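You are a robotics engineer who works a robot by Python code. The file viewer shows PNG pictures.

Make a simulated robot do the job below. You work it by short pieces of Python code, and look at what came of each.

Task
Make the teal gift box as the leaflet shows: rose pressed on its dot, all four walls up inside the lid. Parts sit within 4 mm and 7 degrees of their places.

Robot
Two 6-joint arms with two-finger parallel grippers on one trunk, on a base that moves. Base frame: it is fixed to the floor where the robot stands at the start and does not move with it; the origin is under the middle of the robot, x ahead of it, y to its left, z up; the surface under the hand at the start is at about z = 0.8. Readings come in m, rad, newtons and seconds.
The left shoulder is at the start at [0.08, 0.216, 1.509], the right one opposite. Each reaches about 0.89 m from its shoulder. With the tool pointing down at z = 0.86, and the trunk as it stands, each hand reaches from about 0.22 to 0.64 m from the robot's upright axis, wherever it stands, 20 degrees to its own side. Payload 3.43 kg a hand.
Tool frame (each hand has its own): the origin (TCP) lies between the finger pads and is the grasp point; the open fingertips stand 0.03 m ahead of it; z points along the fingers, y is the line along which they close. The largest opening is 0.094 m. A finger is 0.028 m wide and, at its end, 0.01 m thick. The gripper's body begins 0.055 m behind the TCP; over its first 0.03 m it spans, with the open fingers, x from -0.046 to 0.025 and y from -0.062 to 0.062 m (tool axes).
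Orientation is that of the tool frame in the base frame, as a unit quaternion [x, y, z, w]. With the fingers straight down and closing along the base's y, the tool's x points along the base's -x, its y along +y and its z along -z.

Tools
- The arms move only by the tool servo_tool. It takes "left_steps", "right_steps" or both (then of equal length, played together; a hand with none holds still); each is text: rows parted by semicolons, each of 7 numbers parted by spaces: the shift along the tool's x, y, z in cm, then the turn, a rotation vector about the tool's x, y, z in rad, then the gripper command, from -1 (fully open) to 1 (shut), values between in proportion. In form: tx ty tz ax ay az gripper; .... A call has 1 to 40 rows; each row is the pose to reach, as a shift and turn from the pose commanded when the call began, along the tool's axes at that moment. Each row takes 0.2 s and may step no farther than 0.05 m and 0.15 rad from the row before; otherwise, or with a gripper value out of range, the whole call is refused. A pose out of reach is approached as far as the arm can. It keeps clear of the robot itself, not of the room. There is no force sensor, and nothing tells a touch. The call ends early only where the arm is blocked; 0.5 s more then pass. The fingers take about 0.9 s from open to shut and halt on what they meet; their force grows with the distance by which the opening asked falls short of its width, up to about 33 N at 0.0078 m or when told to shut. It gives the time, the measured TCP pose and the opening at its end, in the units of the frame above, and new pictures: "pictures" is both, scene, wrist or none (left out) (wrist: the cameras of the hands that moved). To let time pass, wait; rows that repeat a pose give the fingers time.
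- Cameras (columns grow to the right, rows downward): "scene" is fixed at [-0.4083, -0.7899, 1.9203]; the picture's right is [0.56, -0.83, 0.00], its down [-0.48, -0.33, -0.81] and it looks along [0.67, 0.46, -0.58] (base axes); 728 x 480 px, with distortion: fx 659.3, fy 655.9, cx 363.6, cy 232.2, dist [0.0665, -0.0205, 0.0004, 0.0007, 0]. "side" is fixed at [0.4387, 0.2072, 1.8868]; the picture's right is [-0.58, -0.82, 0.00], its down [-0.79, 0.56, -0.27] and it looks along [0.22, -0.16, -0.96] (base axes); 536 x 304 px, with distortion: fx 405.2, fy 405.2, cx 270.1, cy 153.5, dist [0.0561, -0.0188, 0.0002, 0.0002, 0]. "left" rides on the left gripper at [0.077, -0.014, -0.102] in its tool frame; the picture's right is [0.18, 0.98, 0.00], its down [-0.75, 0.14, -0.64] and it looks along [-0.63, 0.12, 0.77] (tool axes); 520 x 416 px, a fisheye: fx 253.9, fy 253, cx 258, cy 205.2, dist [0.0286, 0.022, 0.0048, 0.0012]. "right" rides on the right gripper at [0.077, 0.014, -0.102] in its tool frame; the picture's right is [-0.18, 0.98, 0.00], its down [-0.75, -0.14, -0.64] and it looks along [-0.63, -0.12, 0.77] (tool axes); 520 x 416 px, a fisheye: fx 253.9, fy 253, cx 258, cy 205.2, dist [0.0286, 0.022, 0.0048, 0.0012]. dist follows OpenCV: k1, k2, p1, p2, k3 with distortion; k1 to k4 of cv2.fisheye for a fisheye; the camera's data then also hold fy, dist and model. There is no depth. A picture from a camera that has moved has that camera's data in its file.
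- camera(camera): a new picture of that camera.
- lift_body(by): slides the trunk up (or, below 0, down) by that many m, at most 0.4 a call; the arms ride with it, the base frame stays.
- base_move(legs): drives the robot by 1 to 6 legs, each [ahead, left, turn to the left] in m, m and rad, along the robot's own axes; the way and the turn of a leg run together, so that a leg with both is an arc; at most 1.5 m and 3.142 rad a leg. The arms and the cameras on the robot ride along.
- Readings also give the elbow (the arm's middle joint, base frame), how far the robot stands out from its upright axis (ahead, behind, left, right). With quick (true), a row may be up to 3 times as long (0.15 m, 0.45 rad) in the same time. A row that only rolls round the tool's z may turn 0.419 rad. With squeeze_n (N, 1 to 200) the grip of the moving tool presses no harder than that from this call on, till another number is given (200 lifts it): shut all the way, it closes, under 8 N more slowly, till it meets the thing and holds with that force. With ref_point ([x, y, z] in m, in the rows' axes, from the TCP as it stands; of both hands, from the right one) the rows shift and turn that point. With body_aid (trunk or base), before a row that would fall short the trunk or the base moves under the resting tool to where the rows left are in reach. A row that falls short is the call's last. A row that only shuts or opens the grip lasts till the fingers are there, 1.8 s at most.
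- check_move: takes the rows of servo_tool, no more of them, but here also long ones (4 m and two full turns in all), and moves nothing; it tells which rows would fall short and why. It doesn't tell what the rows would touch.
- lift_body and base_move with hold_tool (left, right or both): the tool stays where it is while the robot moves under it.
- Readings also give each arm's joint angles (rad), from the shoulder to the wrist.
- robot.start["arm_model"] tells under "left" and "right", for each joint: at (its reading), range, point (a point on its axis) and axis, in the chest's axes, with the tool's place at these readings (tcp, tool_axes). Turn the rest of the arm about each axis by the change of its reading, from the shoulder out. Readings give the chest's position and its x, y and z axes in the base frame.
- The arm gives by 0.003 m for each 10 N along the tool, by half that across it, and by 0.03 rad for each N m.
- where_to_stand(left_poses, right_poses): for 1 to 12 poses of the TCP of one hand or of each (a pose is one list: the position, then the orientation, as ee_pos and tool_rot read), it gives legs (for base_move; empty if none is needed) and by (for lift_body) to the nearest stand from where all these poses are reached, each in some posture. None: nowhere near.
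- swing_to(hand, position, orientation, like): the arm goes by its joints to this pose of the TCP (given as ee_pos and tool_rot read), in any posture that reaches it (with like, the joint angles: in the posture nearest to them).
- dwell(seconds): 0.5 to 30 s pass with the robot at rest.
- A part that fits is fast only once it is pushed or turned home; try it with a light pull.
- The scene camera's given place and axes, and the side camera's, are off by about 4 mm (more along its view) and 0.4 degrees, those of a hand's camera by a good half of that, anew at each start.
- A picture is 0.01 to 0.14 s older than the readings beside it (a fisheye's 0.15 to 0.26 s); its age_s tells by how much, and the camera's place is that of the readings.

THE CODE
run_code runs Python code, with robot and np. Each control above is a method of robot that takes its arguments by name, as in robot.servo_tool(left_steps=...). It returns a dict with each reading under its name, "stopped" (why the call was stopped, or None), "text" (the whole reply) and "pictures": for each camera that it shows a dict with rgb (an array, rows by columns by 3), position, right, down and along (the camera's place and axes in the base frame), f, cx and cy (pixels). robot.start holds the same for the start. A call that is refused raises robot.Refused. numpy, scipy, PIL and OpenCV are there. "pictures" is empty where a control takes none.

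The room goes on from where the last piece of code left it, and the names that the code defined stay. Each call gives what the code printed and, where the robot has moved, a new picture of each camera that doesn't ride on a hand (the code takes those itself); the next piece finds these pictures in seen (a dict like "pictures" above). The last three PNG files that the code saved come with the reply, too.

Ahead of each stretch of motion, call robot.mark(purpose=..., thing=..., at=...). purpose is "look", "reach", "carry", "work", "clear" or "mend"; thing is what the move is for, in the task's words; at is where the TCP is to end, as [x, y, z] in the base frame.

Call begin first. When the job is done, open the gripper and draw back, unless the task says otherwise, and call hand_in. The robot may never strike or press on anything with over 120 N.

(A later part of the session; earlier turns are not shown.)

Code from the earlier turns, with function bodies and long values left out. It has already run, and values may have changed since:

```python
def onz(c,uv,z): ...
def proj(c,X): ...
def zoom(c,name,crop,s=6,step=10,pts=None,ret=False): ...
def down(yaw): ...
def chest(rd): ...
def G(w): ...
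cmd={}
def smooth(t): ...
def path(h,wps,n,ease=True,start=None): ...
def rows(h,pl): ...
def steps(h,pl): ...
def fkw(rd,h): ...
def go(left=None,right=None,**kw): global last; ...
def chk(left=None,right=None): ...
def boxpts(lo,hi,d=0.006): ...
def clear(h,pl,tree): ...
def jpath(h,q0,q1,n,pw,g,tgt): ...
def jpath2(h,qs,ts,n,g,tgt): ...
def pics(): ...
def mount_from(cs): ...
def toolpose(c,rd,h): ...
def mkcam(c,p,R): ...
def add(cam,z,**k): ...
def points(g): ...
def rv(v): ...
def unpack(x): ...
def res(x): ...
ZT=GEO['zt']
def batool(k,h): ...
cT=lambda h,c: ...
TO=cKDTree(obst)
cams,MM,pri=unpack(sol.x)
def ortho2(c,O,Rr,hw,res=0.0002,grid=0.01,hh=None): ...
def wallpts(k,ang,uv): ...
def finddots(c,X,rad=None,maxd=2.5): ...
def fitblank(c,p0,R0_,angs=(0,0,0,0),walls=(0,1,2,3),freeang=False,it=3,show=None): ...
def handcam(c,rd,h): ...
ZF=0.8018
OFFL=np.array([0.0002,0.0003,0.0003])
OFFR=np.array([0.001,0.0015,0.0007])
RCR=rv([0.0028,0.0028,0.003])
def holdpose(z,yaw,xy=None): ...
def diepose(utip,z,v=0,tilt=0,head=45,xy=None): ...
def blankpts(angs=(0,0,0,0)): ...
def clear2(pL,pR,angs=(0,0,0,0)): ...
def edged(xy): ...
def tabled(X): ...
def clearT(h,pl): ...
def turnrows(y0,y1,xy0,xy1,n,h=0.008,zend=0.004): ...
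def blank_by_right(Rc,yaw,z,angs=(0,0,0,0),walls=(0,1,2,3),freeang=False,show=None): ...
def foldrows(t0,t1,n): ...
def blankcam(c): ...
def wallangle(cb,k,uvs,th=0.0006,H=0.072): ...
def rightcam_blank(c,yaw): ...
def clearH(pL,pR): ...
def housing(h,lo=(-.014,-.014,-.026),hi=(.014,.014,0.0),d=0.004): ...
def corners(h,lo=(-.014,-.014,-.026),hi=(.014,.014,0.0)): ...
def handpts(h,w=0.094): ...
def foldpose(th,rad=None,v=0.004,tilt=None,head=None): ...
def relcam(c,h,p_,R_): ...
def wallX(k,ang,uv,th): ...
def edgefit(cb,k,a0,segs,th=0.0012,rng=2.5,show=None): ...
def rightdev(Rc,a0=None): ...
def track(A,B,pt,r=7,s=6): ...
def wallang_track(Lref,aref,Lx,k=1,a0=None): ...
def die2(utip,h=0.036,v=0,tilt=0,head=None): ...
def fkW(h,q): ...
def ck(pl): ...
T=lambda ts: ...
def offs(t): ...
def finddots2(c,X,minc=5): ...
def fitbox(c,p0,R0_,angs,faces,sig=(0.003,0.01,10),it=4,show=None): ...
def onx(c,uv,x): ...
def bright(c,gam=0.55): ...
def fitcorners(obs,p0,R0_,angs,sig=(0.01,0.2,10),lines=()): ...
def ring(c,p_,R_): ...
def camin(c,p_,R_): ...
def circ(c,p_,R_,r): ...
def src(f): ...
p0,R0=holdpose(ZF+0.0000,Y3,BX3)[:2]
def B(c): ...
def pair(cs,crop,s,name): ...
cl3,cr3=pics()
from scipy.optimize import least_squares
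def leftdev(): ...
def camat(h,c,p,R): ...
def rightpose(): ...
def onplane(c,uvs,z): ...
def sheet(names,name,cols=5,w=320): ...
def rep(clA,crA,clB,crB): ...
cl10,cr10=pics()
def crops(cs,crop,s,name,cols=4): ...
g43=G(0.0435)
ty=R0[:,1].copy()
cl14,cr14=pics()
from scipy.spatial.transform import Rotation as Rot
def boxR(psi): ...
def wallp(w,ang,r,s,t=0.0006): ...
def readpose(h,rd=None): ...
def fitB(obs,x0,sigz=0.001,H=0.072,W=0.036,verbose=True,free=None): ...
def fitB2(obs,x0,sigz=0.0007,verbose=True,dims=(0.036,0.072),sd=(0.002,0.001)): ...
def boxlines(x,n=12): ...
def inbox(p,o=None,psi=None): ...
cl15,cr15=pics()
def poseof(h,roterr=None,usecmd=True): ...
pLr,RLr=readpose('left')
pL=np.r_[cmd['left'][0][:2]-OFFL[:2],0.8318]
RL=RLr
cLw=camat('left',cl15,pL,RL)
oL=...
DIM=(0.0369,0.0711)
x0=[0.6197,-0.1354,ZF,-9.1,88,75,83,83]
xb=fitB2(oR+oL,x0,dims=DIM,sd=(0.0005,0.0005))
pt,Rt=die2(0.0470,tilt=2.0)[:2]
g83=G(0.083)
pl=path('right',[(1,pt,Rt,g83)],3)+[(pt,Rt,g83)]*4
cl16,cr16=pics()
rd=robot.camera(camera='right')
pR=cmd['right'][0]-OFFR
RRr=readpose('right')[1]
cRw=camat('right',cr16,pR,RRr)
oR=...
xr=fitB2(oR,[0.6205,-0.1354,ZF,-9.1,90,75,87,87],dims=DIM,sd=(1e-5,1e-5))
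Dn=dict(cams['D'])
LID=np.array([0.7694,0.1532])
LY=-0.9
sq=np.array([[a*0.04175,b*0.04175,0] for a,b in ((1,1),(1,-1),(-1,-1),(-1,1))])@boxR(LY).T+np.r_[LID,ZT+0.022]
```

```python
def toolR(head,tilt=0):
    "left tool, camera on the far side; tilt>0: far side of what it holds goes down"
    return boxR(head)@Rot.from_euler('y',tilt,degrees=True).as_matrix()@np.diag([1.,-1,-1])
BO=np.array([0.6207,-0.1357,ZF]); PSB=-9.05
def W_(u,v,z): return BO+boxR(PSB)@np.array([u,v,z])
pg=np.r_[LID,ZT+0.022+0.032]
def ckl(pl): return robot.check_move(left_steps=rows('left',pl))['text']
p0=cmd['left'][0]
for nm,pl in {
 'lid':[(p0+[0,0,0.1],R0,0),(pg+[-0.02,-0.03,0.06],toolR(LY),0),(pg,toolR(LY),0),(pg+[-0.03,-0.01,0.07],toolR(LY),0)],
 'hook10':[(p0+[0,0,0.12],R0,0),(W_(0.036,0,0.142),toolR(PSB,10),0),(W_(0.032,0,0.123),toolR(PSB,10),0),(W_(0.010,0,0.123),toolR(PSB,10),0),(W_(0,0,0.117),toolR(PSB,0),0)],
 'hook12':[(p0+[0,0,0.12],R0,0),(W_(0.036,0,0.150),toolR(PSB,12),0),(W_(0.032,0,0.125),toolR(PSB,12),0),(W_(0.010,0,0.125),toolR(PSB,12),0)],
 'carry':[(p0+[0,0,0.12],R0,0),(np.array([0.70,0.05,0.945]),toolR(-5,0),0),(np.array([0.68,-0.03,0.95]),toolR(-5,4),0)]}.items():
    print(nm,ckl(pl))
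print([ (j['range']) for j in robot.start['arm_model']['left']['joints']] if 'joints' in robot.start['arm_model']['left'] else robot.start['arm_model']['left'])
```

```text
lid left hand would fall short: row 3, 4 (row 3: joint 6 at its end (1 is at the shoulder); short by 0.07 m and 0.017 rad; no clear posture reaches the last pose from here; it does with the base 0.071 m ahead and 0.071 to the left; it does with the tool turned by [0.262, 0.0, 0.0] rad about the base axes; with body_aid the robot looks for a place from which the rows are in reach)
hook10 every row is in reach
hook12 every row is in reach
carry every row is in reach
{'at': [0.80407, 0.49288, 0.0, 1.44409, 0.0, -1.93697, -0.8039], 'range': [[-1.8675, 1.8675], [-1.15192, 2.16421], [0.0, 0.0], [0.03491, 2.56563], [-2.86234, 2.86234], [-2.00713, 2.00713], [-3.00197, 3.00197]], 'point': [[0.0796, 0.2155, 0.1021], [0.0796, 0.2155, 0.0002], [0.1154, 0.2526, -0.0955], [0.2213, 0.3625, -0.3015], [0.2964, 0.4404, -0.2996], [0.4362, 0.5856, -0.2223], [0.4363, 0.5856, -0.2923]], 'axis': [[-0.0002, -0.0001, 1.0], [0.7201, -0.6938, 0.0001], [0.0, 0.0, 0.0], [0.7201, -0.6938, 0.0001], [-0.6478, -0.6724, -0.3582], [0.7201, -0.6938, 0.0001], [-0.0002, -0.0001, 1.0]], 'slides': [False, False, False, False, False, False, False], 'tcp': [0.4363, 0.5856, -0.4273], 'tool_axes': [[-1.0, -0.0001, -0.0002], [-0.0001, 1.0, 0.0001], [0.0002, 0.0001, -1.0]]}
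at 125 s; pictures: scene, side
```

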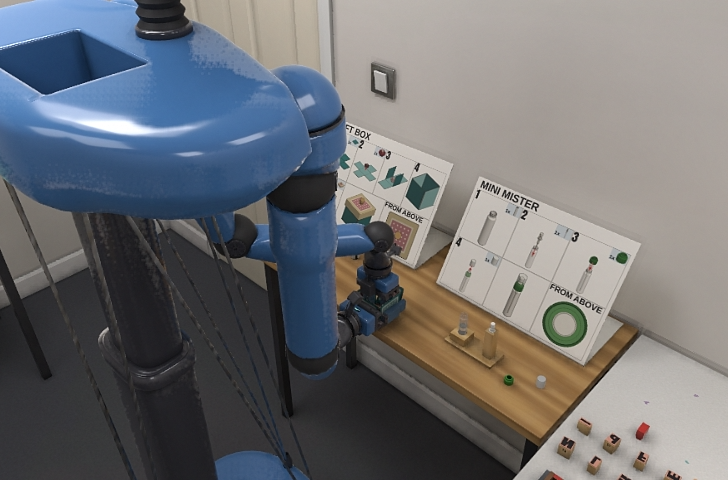

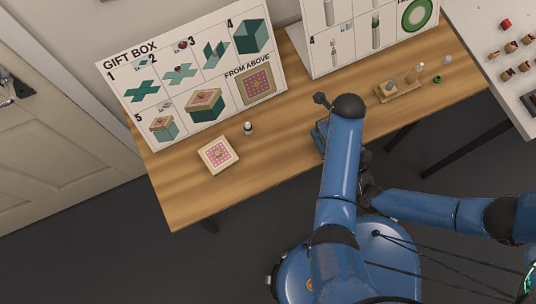

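```python
HY=15.0
Rg=toolR(HY)
g36=G(0.036)
p0=cmd['left'][0].copy(); pa=p0+ty*0.0005
ppre=pg+np.array([0,0,0.030])
wps=[(0.14,np.r_[pa[:2],0.855],R0,g43),(0.32,np.r_[pa[:2],0.915],R0,g43),(0.5,np.array([0.655,-0.055,0.938]),toolR(-2),g36),(0.8,np.array([0.752,0.125,0.918]),toolR(12),g36),(1,ppre,Rg,g36)]
plL=path('left',wps,19)
for p,R,g in plL: print(np.round(p,4),round(np.degrees(np.arctan2(R[1,0],R[0,0])),1),round(g,2))
print(steps('left',plL)); print(ckl(plL+[(pg,Rg,g36),(pg+[-0.01,0,0.03],Rg,1),(pg+[-0.04,-0.01,0.07],Rg,1)]))
print('bottle/lid',np.round(clear('left',plL,TO),3))
print('hands',np.round(clearH(plL,[tuple(cmd['right'])]*len(plL)),3))
```

```text
[ 0.6218 -0.1319  0.8329] -8.8 0.07
[ 0.6217 -0.1321  0.8395] -8.8 0.07
[ 0.6217 -0.1322  0.8486] -8.8 0.07
[ 0.6217 -0.1323  0.8612] -8.8 0.07
[ 0.6217 -0.1323  0.8812] -8.8 0.07
[ 0.6217 -0.1323  0.9033] -8.8 0.07
[ 0.6223 -0.1309  0.9183] -8.2 0.09
[ 0.6314 -0.1089  0.9294] -5.7 0.15
[ 0.647  -0.0726  0.9369] -3.2 0.2
[ 0.6638 -0.0368  0.9376] -0.5 0.23
[0.6867 0.0074 0.9351] 2.6 0.23
[0.712  0.054  0.9307] 5.6 0.23
[0.7342 0.094  0.9253] 8.5 0.23
[0.7493 0.1204 0.9197] 11.2 0.23
[0.7569 0.133  0.9137] 12.6 0.23
[0.7627 0.1426 0.9062] 13.3 0.23
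[0.7667 0.149  0.8984] 14.0 0.23
[0.7688 0.1523 0.8911] 14.5 0.23
[0.7694 0.1532 0.885 ] 15.0 0.23
(np.float64(0.0531579656819079), 0.053198741646053566)
every row is in reach
bottle/lid [0.158 0.158 0.159 0.16  0.16  0.162 0.164 0.145 0.117 0.095 0.074 0.048 0.02  0.014 0.02  0.027 0.033 0.033 0.032]
hands [0.003 0.003 0.003 0.007 0.008 0.023 0.034 0.045 0.056 0.059 0.085 0.128 0.169 0.196 0.21  0.22  0.225 0.225 0.224]
at 125 s; pictures: scene, side
```

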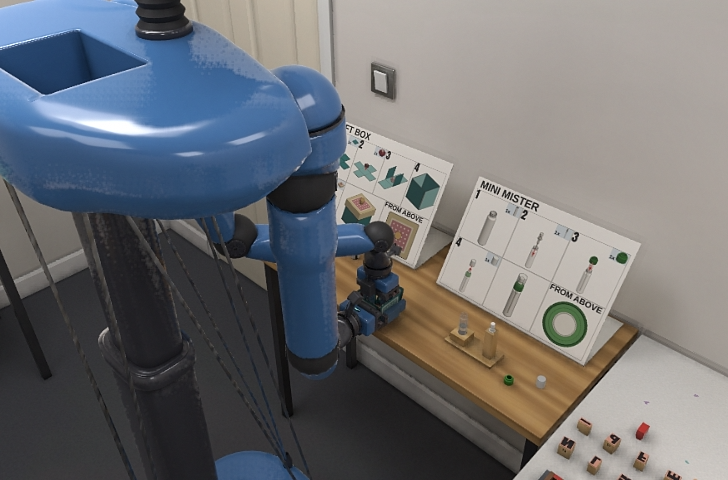

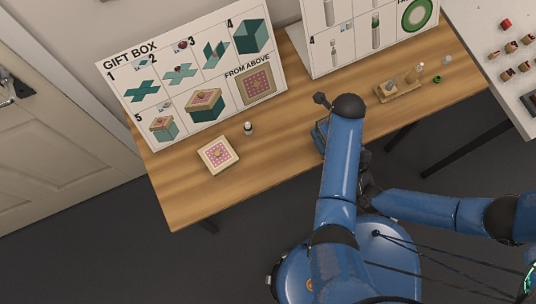

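```python
for k in (11,12,13,14,18):
    p,R,g=plL[k]; P=p+handpts('left',0.036)@R.T; d,i=TO.query(P); j=d.argmin(); print(k,round(d.min(),3),P[j],TO.data[i[j]])
print(TO.data.min(0),TO.data.max(0))
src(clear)
```

```text
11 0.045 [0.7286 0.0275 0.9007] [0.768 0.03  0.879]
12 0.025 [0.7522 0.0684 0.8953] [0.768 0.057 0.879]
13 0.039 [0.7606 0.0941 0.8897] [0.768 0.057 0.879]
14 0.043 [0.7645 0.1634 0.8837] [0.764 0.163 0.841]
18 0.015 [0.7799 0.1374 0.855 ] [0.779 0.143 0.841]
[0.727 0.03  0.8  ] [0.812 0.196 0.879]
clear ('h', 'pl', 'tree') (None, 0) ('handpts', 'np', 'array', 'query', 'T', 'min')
at 125 s; pictures: none, as the robot has not moved
```

```python
robot.mark(purpose='clear',thing='rose and box',at=[float(pa[0]),float(pa[1]),0.918])
g80=G(0.0797)
zs=[0.8325,0.839,0.850,0.868,0.890,0.908,0.918,0.918,0.918]
plL=[(np.r_[p0[:2]+(pa-p0)[:2]*min(1,i/3),z],R0,g43) for i,z in enumerate(zs)]
pR_,RR_,gR_=cmd['right']
plR=[(pR_,RR_,gR_)]*4+[(pR_,RR_,g80)]*5
r=go(left=plL,right=plR,squeeze_n=5)
cl17,cr17=pics()
zoom(bright(cr17),'a.png',(70,100,450,300),s=4.4,step=20)
zoom(bright(cl17),'b.png',(160,40,360,200),s=7,step=10)
```

```text
t 127.2 stopped None
left cmd [ 0.6217 -0.1323  0.918 ] read [ 0.6202 -0.1337  0.9177] rot err [ 0.0026 -0.0066  0.002 ] w 0.0438
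right cmd [ 0.6375 -0.1368  0.8366] read [ 0.6371 -0.1351  0.8361] rot err [-0.0007  0.0047 -0.0013] w 0.0763
at 127 s; pictures: scene, side, a.png, b.png
```

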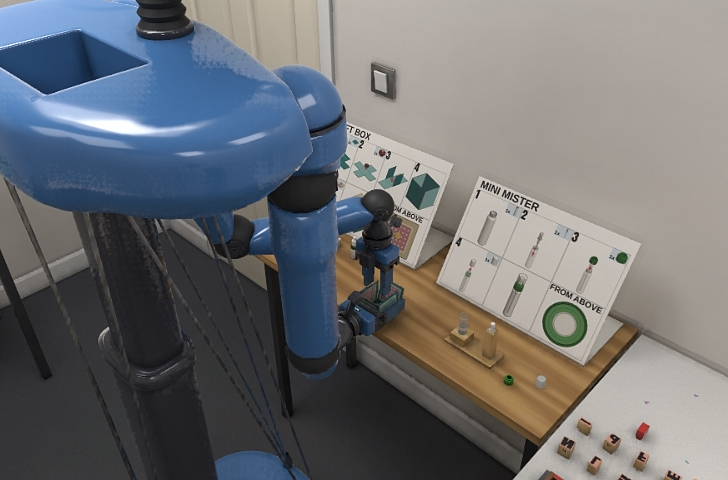

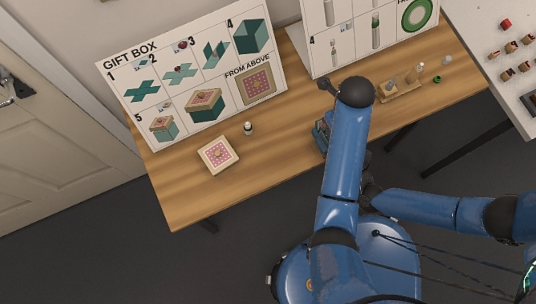

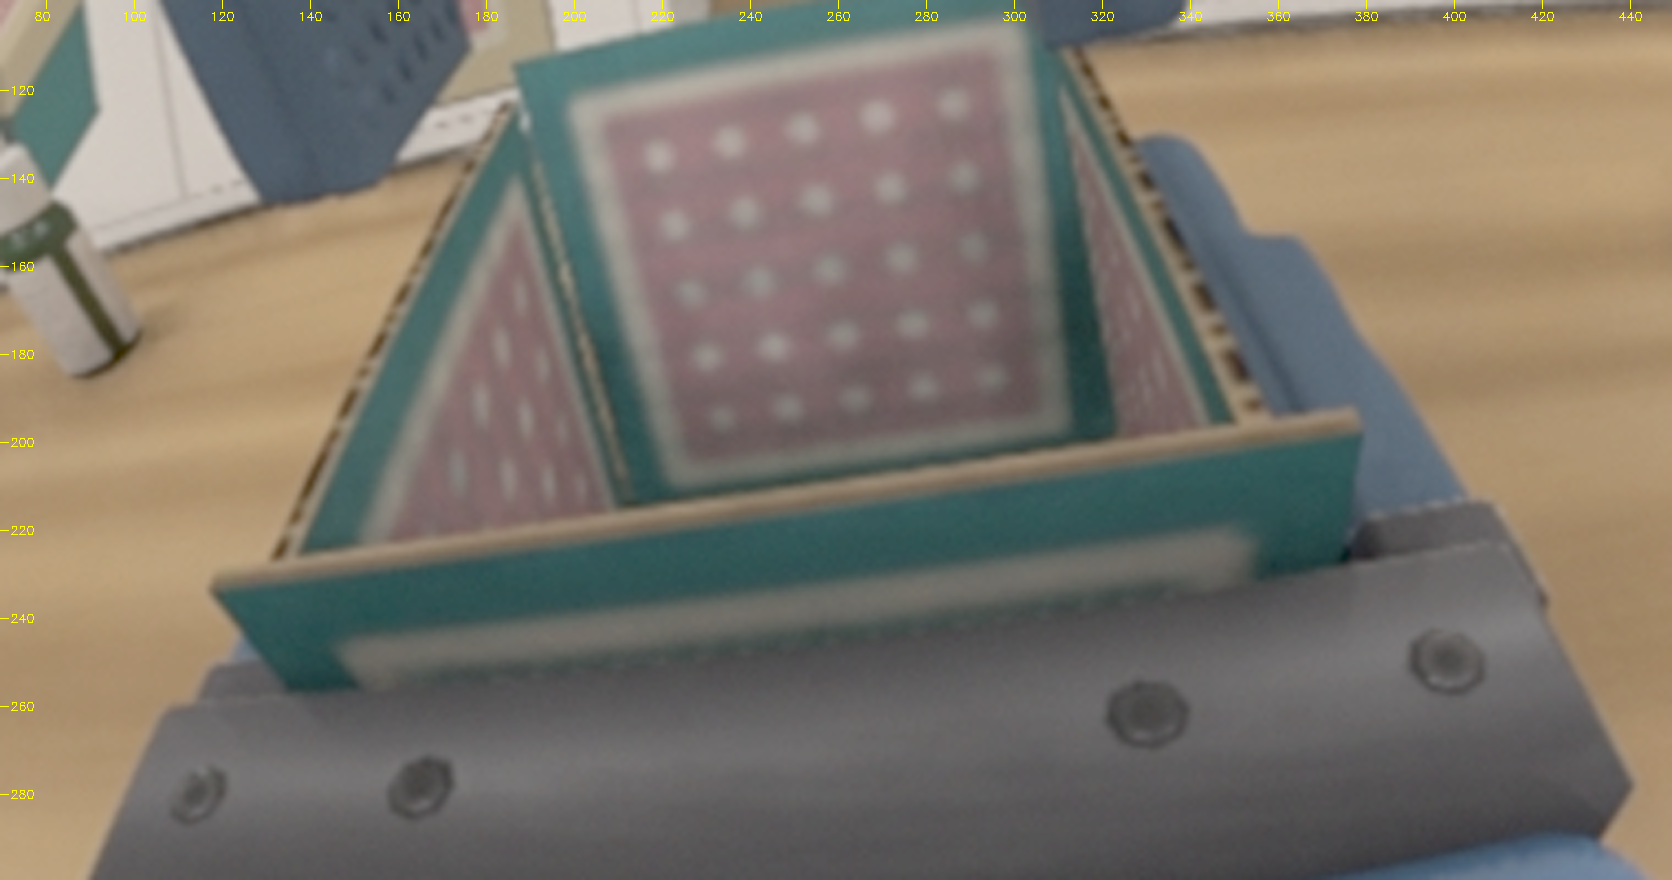

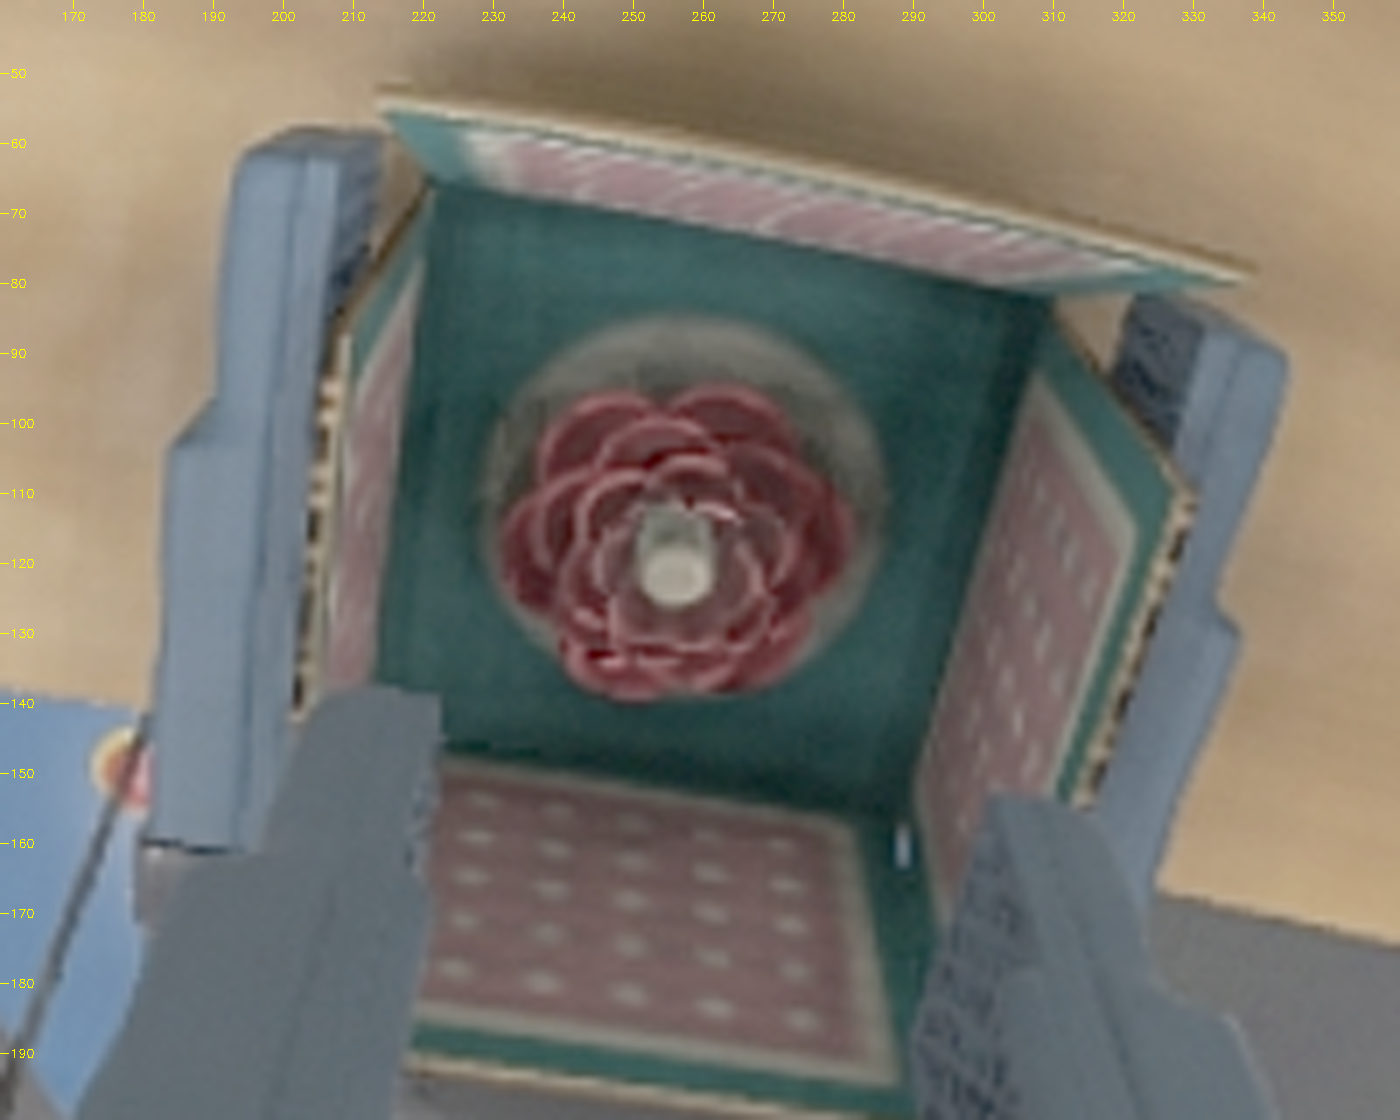

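```python
r=robot.dwell(seconds=0.5); last=r
print({k:r[k] for k in ('time','right_grip_width','left_grip_width','right_ee_pos','left_ee_pos')})
cl18,cr18=pics()
zoom(bright(cr18),'a.png',(70,80,450,300),s=4.4,step=20)
zoom(bright(cl18),'b.png',(160,40,360,210),s=7,step=10)
```

```text
{'time': 127.7, 'right_grip_width': 0.0799, 'left_grip_width': 0.0438, 'right_ee_pos': [0.6371, -0.1351, 0.8361], 'left_ee_pos': [0.6201, -0.1336, 0.9177]}
at 128 s; pictures: scene, side, a.png, b.png
```

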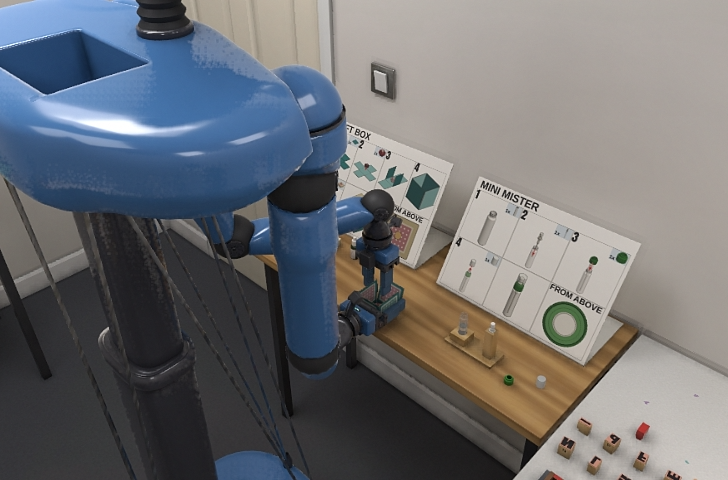

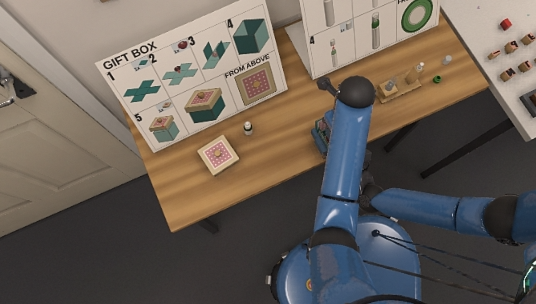

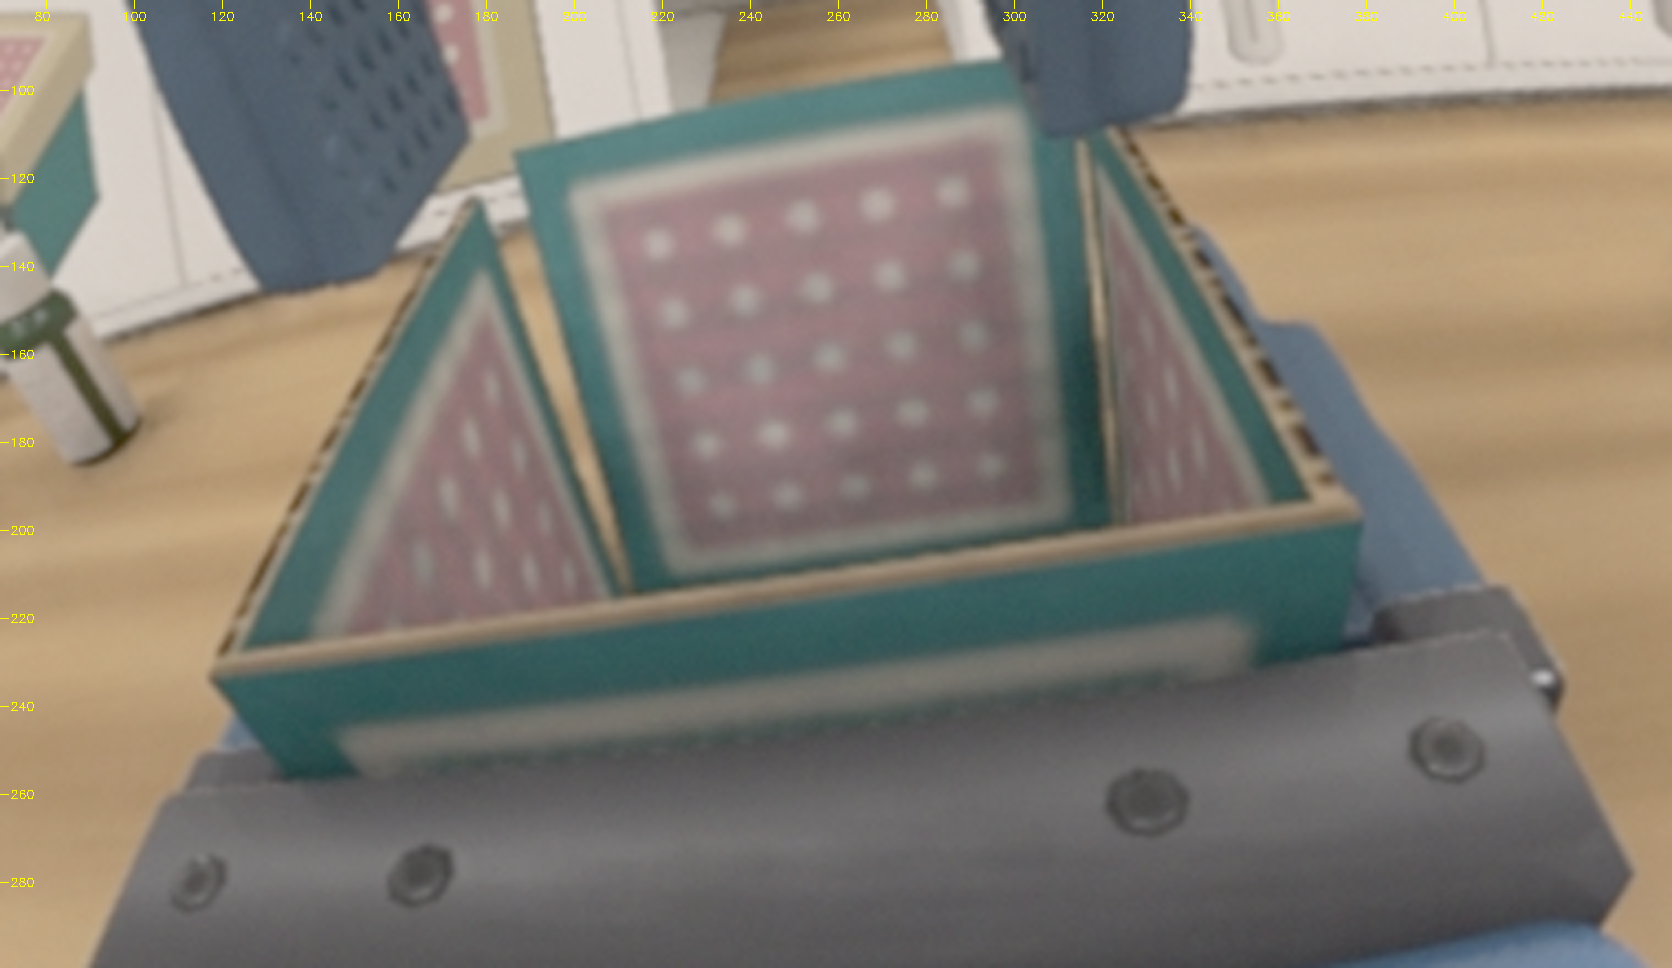

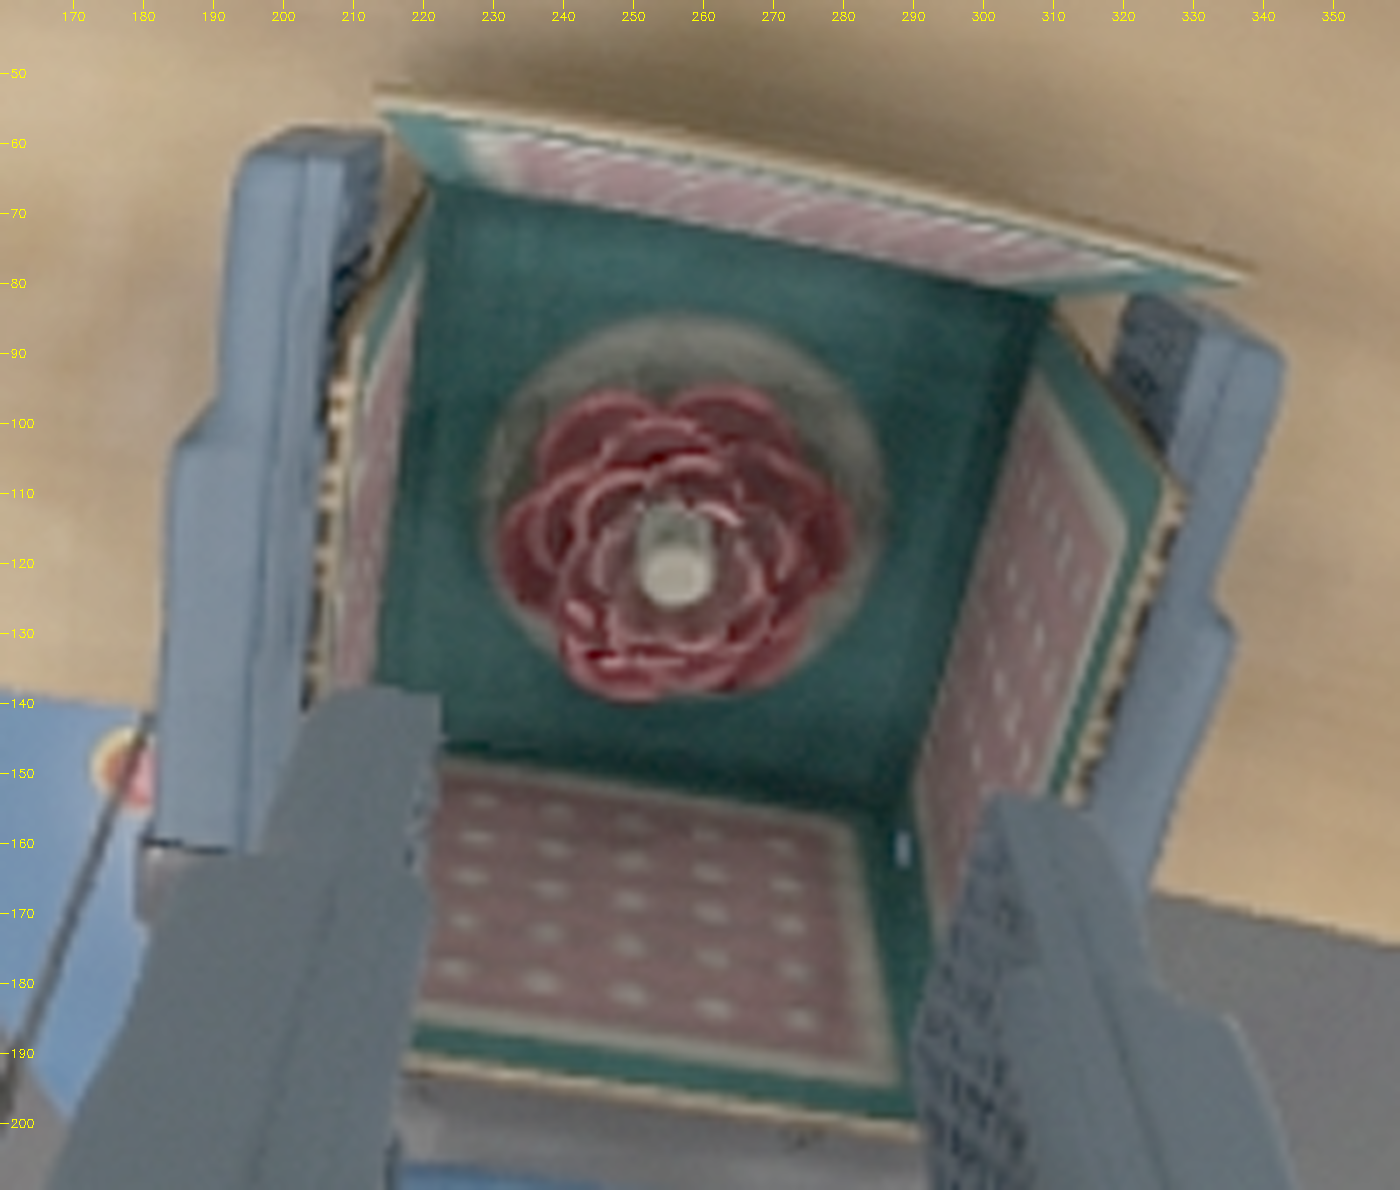

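```python
zoom(bright(cl18),'a.png',(220,75,296,147),s=16,step=5)
pL=cmd['left'][0]-OFFL; RL=readpose('left')[1]
cLw=camat('left',cl18,pL,RL)
import cv2
img=cl18['rgb'].astype(np.float32)
# ring edge by the fall in red along rays from the rough centre
red=cv2.GaussianBlur(img[...,0]/(img[...,1]+4),(0,0),0.6)
from scipy.ndimage import map_coordinates
pts=[]
for a in np.radians(np.r_[np.arange(160,381,8)]):
    rr_=np.arange(23,33,0.1); xs=257.3+rr_*np.cos(a); ys=110.5+rr_*np.sin(a)*0.92
    pr=map_coordinates(red,[ys,xs],order=1); lo,hi=pr[-8:].mean(),pr[25:40].mean()
    k=np.where(pr>(lo+hi)/2)[0]; k=k[-1] if len(k) else 0
    pts.append((xs[k],ys[k]))
pts=np.array(pts)
X=onplane(cLw,pts,ZF)[:,:2]
s=least_squares(lambda q: np.hypot(*(X-q[:2]).T)-q[2],[0.62,-0.135,0.026],loss='soft_l1',f_scale=0.0003); print('ring',s.x,np.round(s.fun*1000,1))
rc=s.x[:2]
for h in (0.020,0.022,0.024):
    X=np.array(onz(cLw,(255.9,122.0),ZF+h)).ravel(); print(h,'pearl off',boxR(PSB)[:2,:2].T@(X[:2]-rc))
zoom(bright(cl18),'b.png',(220,75,296,147),s=14,step=5,pts=pts)
# rose height from the right camera when it hung in the hand (cr3)
```

```text
ring [ 0.6251 -0.134   0.0255] [-0.9 -1.  -0.5  0.5  0.2  0.4  0.2  0.2 -0.1  0.2  0.1  0.2 -0.1 -0.  -0.  -0.4 -0.2 -0.2 -0.3 -0.2 -0.   0.1  0.3  0.   0.1  0.2 -0.1  0.1]
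0.02 pearl off [-0.0018  0.0009]
0.022 pearl off [-0.001  0.001]
0.024 pearl off [-0.0002  0.0012]
at 128 s; pictures: a.png, b.png
```

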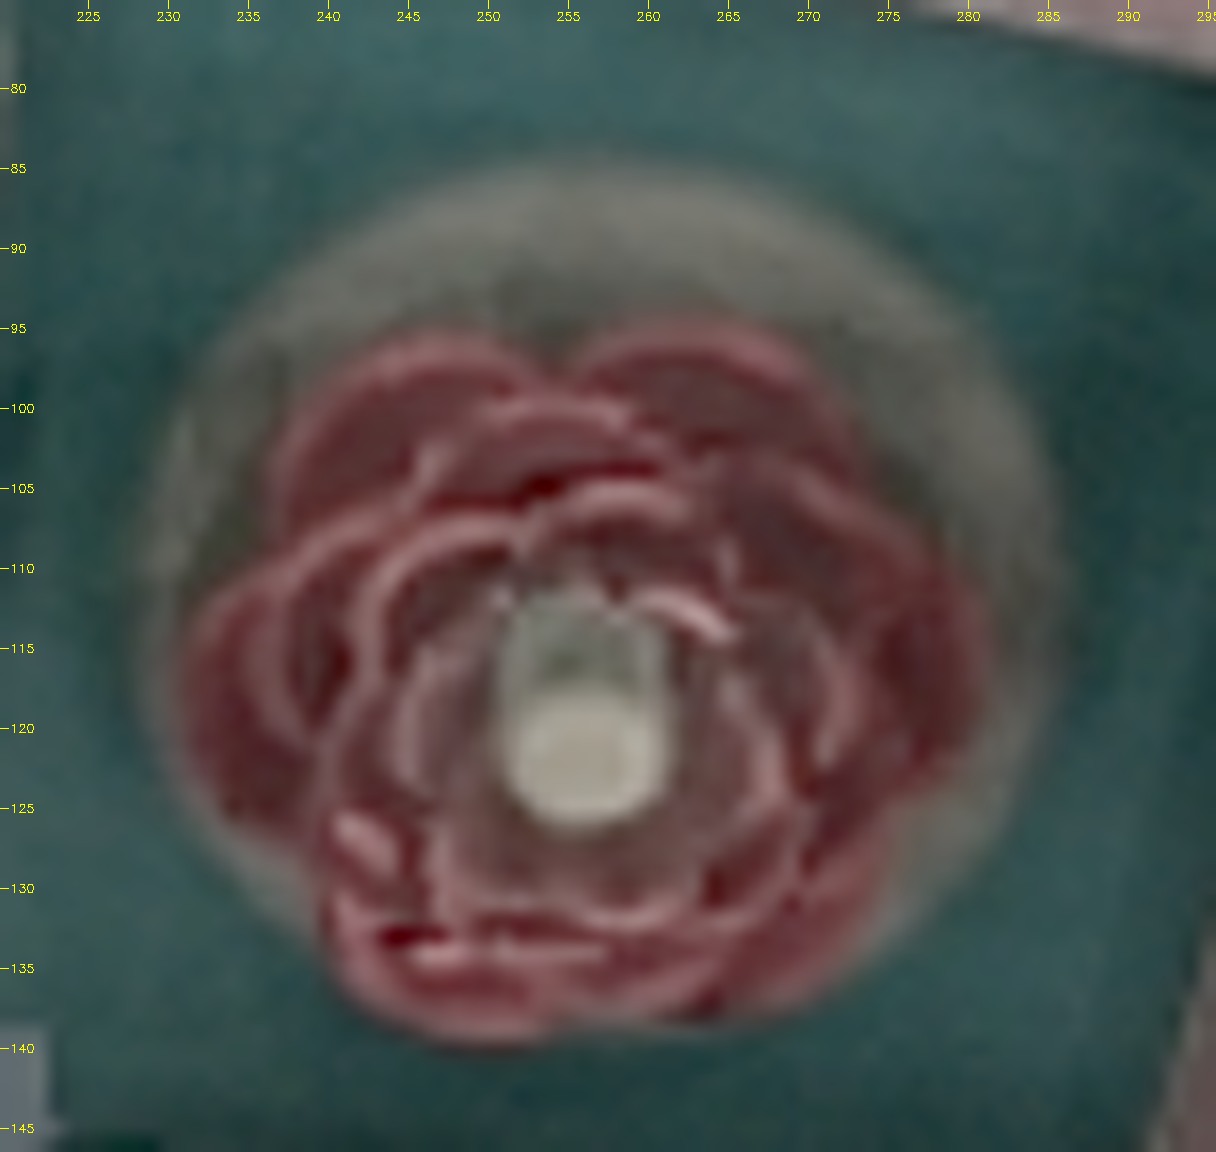

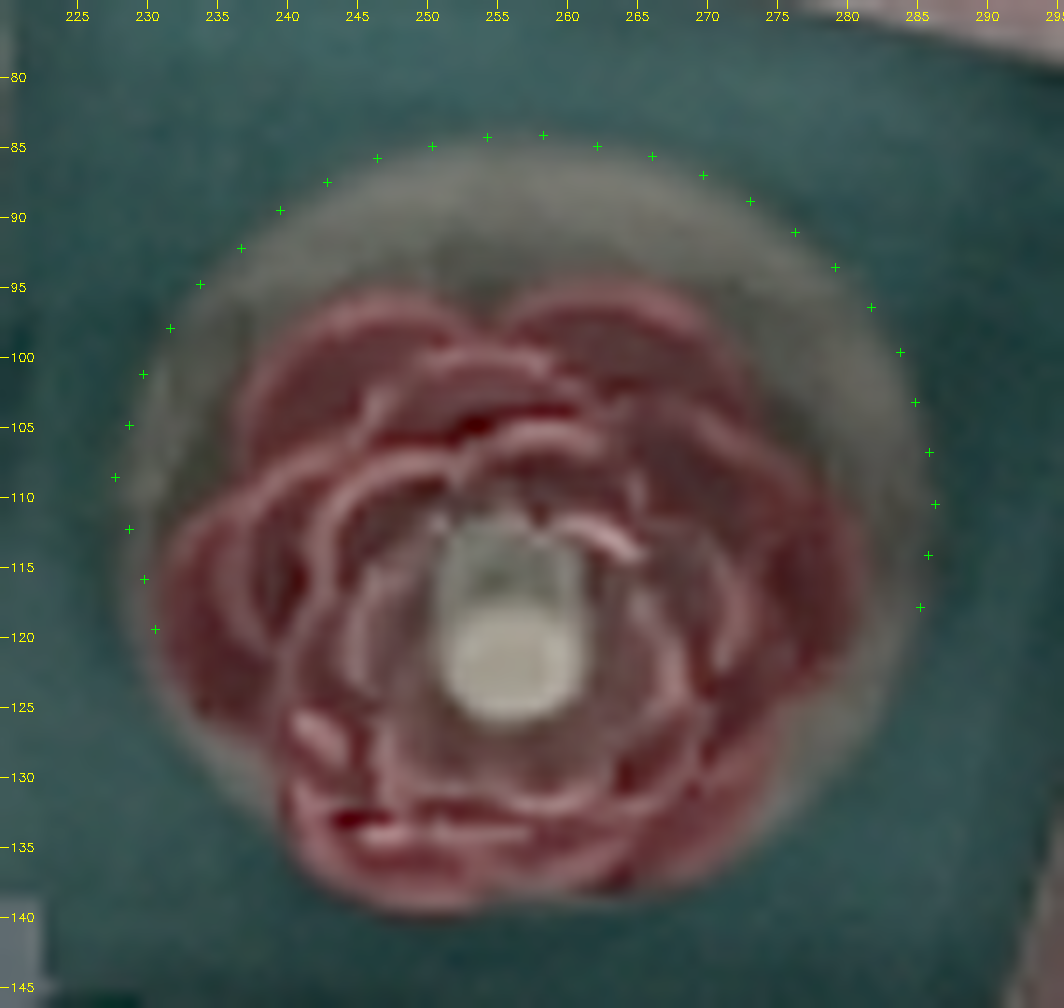

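```python
def ringfit(c,cw,c0,r0,arange,asp=0.92,rfix=None):
    img=c['rgb'].astype(np.float32); red=cv2.GaussianBlur(img[...,0]/(img[...,1]+4),(0,0),0.6)
    pts=[]
    for a in np.radians(arange):
        rr_=np.arange(r0-5,r0+5,0.1); xs=c0[0]+rr_*np.cos(a); ys=c0[1]+rr_*np.sin(a)*asp
        pr=map_coordinates(red,[ys,xs],order=1); lo,hi=pr[-8:].mean(),pr[5:20].mean()
        k=np.where(pr>(lo+hi)/2)[0]; k=k[-1] if len(k) else 0
        pts.append((xs[k],ys[k]))
    X=onplane(cw,np.array(pts),ZF)[:,:2]
    s=least_squares(lambda q: np.hypot(*(X-q[:2]).T)-(rfix or q[2])+0*q[2],[0.62,-0.135,0.026],loss='soft_l1',f_scale=0.0003)
    return s.x, np.abs(s.fun).mean()
Re=lambda e: R0@Rot.from_rotvec(e).as_matrix()
for nm,c,p,e,c0,r0,ar in [('cl3',cl3,(0.6203,-0.1303,0.8777),(0.003,-0.0026,0.002),(258,135),34,np.arange(185,375,8)),
                          ('cl10',cl10,(0.6208,-0.1306,0.8777),(0.0026,-0.0066,0.002),(258,134),34,np.arange(185,375,8)),
                          ('cl14',cl14,(0.6216,-0.1321,0.8357),(0.0025,-0.0086,0.0021),(260,160),41,np.arange(215,335,6)),
                          ('cl18',cl18,(0.6215,-0.1326,0.9177),(0.0026,-0.0066,0.002),(257.3,110.5),28.5,np.arange(185,375,8))]:
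    cw=camat('left',c,np.array(p),Re(e))
    print(nm,ringfit(c,cw,c0,r0,ar),ringfit(c,cw,c0,r0,ar,rfix=0.0255)[0][:2])
print(cT('left',cl18)['position'],cT('left',cl18)['along'])
print('given cam',cl18['position'],cl18['along'],cLw['position'],cLw['along'])
cRw=camat('right',cr18,cmd['right'][0]-OFFR,readpose('right')[1])
oR=[(cRw,'near',1,1,(117.8,231.3)),(cRw,'near',1,-1,(378.5,196.2)),(cRw,'far',1,1,(186.3,114.2)),(cRw,'left',1,1,(176.8,124.7))]
oL=[(cLw,'far',1,1,(213,53.5)),(cLw,'far',1,-1,(338.7,78.7)),(cLw,'left',1,1,(209.7,88)),(cLw,'right',1,1,(327.5,109.5))]
x0=[0.6207,-0.1357,ZF,-9.05,90.3,75,92,92]
xr=fitB2(oR,x0,dims=DIM,sd=(1e-5,1e-5)); xl=fitB2(oL,x0,dims=DIM,sd=(1e-5,1e-5))
zoom(bright(cl18),'b.png',(160,40,360,210),s=7,step=10,pts=proj(cLw,boxlines(xl)))
```

```text
cl3 (array([ 0.6172, -0.1319,  0.0264]), np.float64(6.851536994506868e-05)) [ 0.6183 -0.132 ]
cl10 (array([ 0.6187, -0.132 ,  0.0263]), np.float64(7.30207643913957e-05)) [ 0.6196 -0.1321]
cl14 (array([ 0.6221, -0.1342,  0.0251]), np.float64(0.0005660571922183937)) [ 0.6216 -0.1342]
cl18 (array([ 0.6233, -0.1337,  0.0256]), np.float64(0.00019070387871668489)) [ 0.6235 -0.1337]
[ 0.0769 -0.0139 -0.1007] [-0.628   0.1208  0.7688]
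given cam [ 0.6986 -0.1299  1.0185] [-0.6477 -0.028  -0.7614] [ 0.7005 -0.1298  1.0177] [-0.6456 -0.0298 -0.7631]
box [ 0.6196 -0.1358  0.8015] psi -9.3 [92.  75.2 91.7 92. ] W,H [0.0369 0.0711] res [-0.1 -0.   0.  -0.   0.1  0.2 -0.  -0.1]
box [ 0.6225 -0.1349  0.8007] psi -8.6 [90.3 75.2 92.3 93. ] W,H [0.0369 0.0711] res [-0.6 -0.1  0.7  0.1 -0.   0.  -0.   0.1]
at 128 s; pictures: b.png
```

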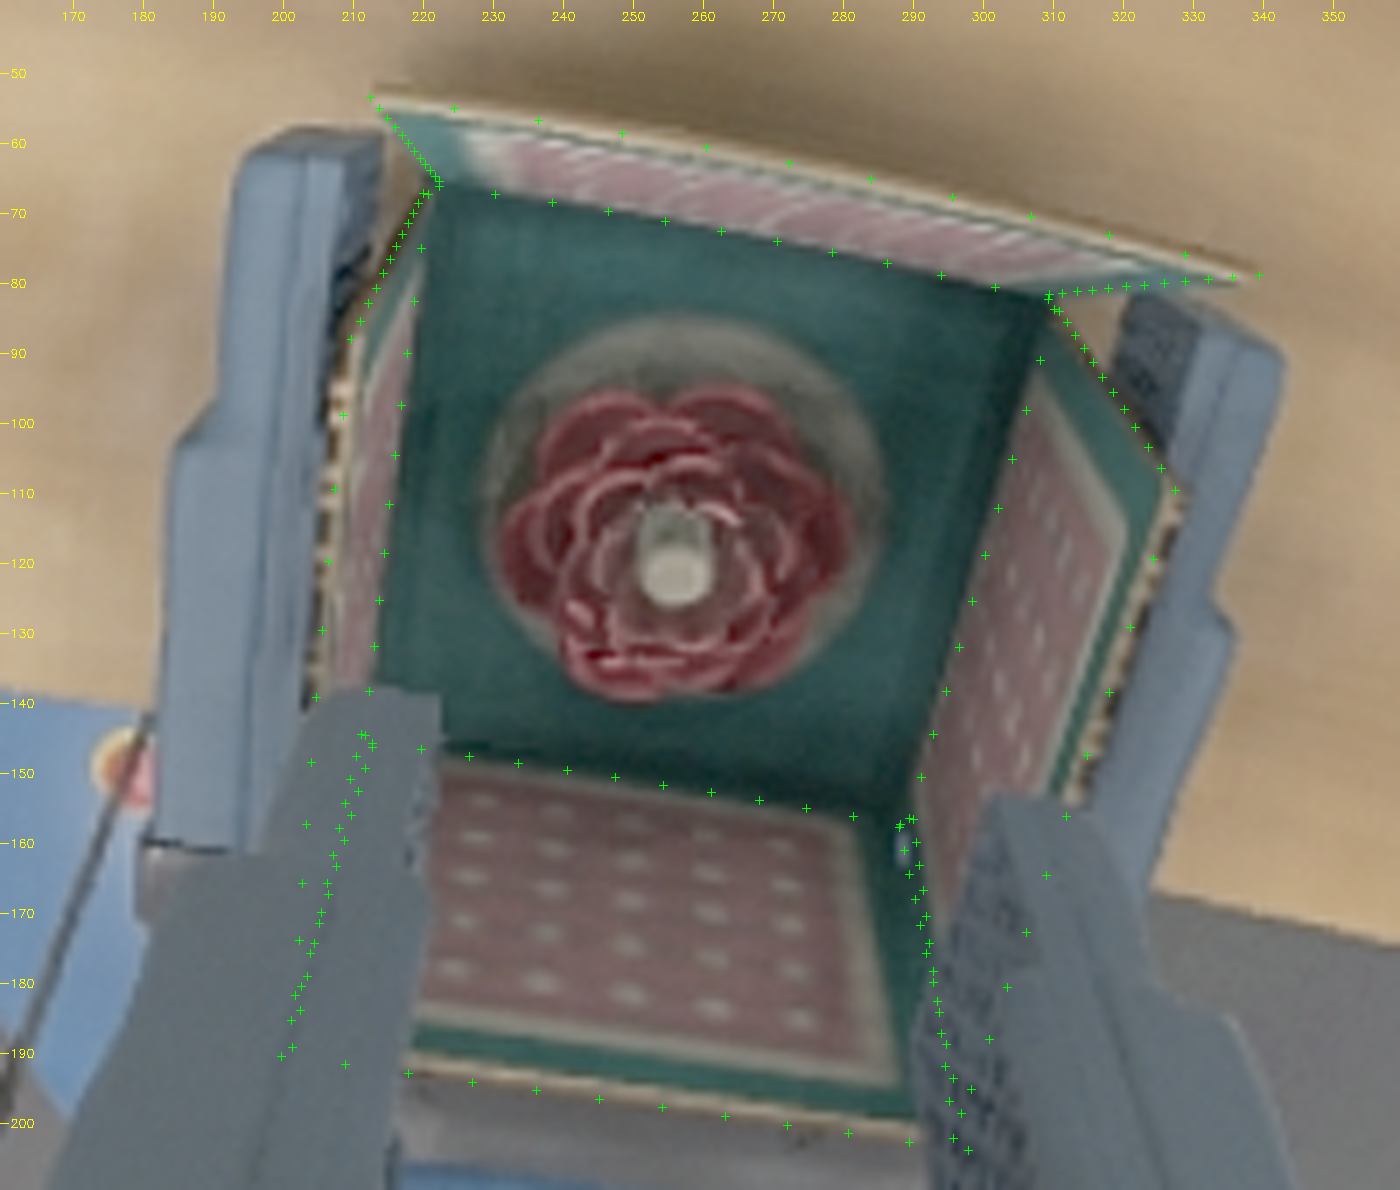

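```python
ppre=pg+np.array([0,0,0.028])
wps=[(0.3,np.array([0.650,-0.040,0.936]),toolR(-2),g36),(0.7,np.array([0.735,0.122,0.920]),toolR(11),g36),(1,ppre,Rg,g36)]
plL=path('left',wps,13)
print(steps('left',plL))
print([round(TO.query(p+handpts('left',0.04)@R.T)[0].min(),3) for p,R,g in plL])
assert steps('left',plL)[0]<0.05
robot.mark(purpose='reach',thing='lid',at=[float(x) for x in pg])
r=go(left=plL+[plL[-1]]*2,squeeze_n=200)
cl19,cr19=pics()
pL=cmd['left'][0]-OFFL; RL=readpose('left')[1]
cLw=camat('left',cl19,pL,RL)
zoom(bright(cl19),'a.png',(160,60,360,240),s=6,step=10,pts=proj(cLw,np.vstack([sq,sq-[0,0,0.022],np.r_[LID,ZT+0.04]])))
```

```text
(np.float64(0.051719563107570386), 0.05447699292467515)
[np.float64(0.176), np.float64(0.161), np.float64(0.143), np.float64(0.122), np.float64(0.1), np.float64(0.079), np.float64(0.051), np.float64(0.037), np.float64(0.045), np.float64(0.038), np.float64(0.029), np.float64(0.021), np.float64(0.014)]
Traceback (most recent call last):
  File "code121", line 6, in <module>
    assert steps('left',plL)[0]<0.05
           ^^^^^^^^^^^^^^^^^^^^^^^^^
AssertionError
at 128 s; pictures: none, as the robot has not moved
```

```python
plL=path('left',wps,15)
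print(steps('left',plL))
robot.mark(purpose='reach',thing='lid',at=[float(x) for x in pg])
r=go(left=plL+[plL[-1]]*2,squeeze_n=200)
cl19,cr19=pics()
pL=cmd['left'][0]-OFFL; RL=readpose('left')[1]
cLw=camat('left',cl19,pL,RL)
zoom(bright(cl19),'a.png',(160,60,360,240),s=6,step=10,pts=proj(cLw,np.vstack([sq,sq-[0,0,0.022],np.r_[LID,ZT+0.04]])))
print(last['left_joint angles'])
```

```text
(np.float64(0.044937339126793485), 0.0472273167224836)
t 131.3 stopped None
left cmd [0.7694 0.1532 0.883 ] read [0.7683 0.1522 0.8829] rot err [ 0.0042 -0.0015 -0.0009] w 0.0358
[0.115, 0.281, 0.0, 1.398, -0.003, -1.677, -2.817]
at 131 s; pictures: scene, side, a.png
```

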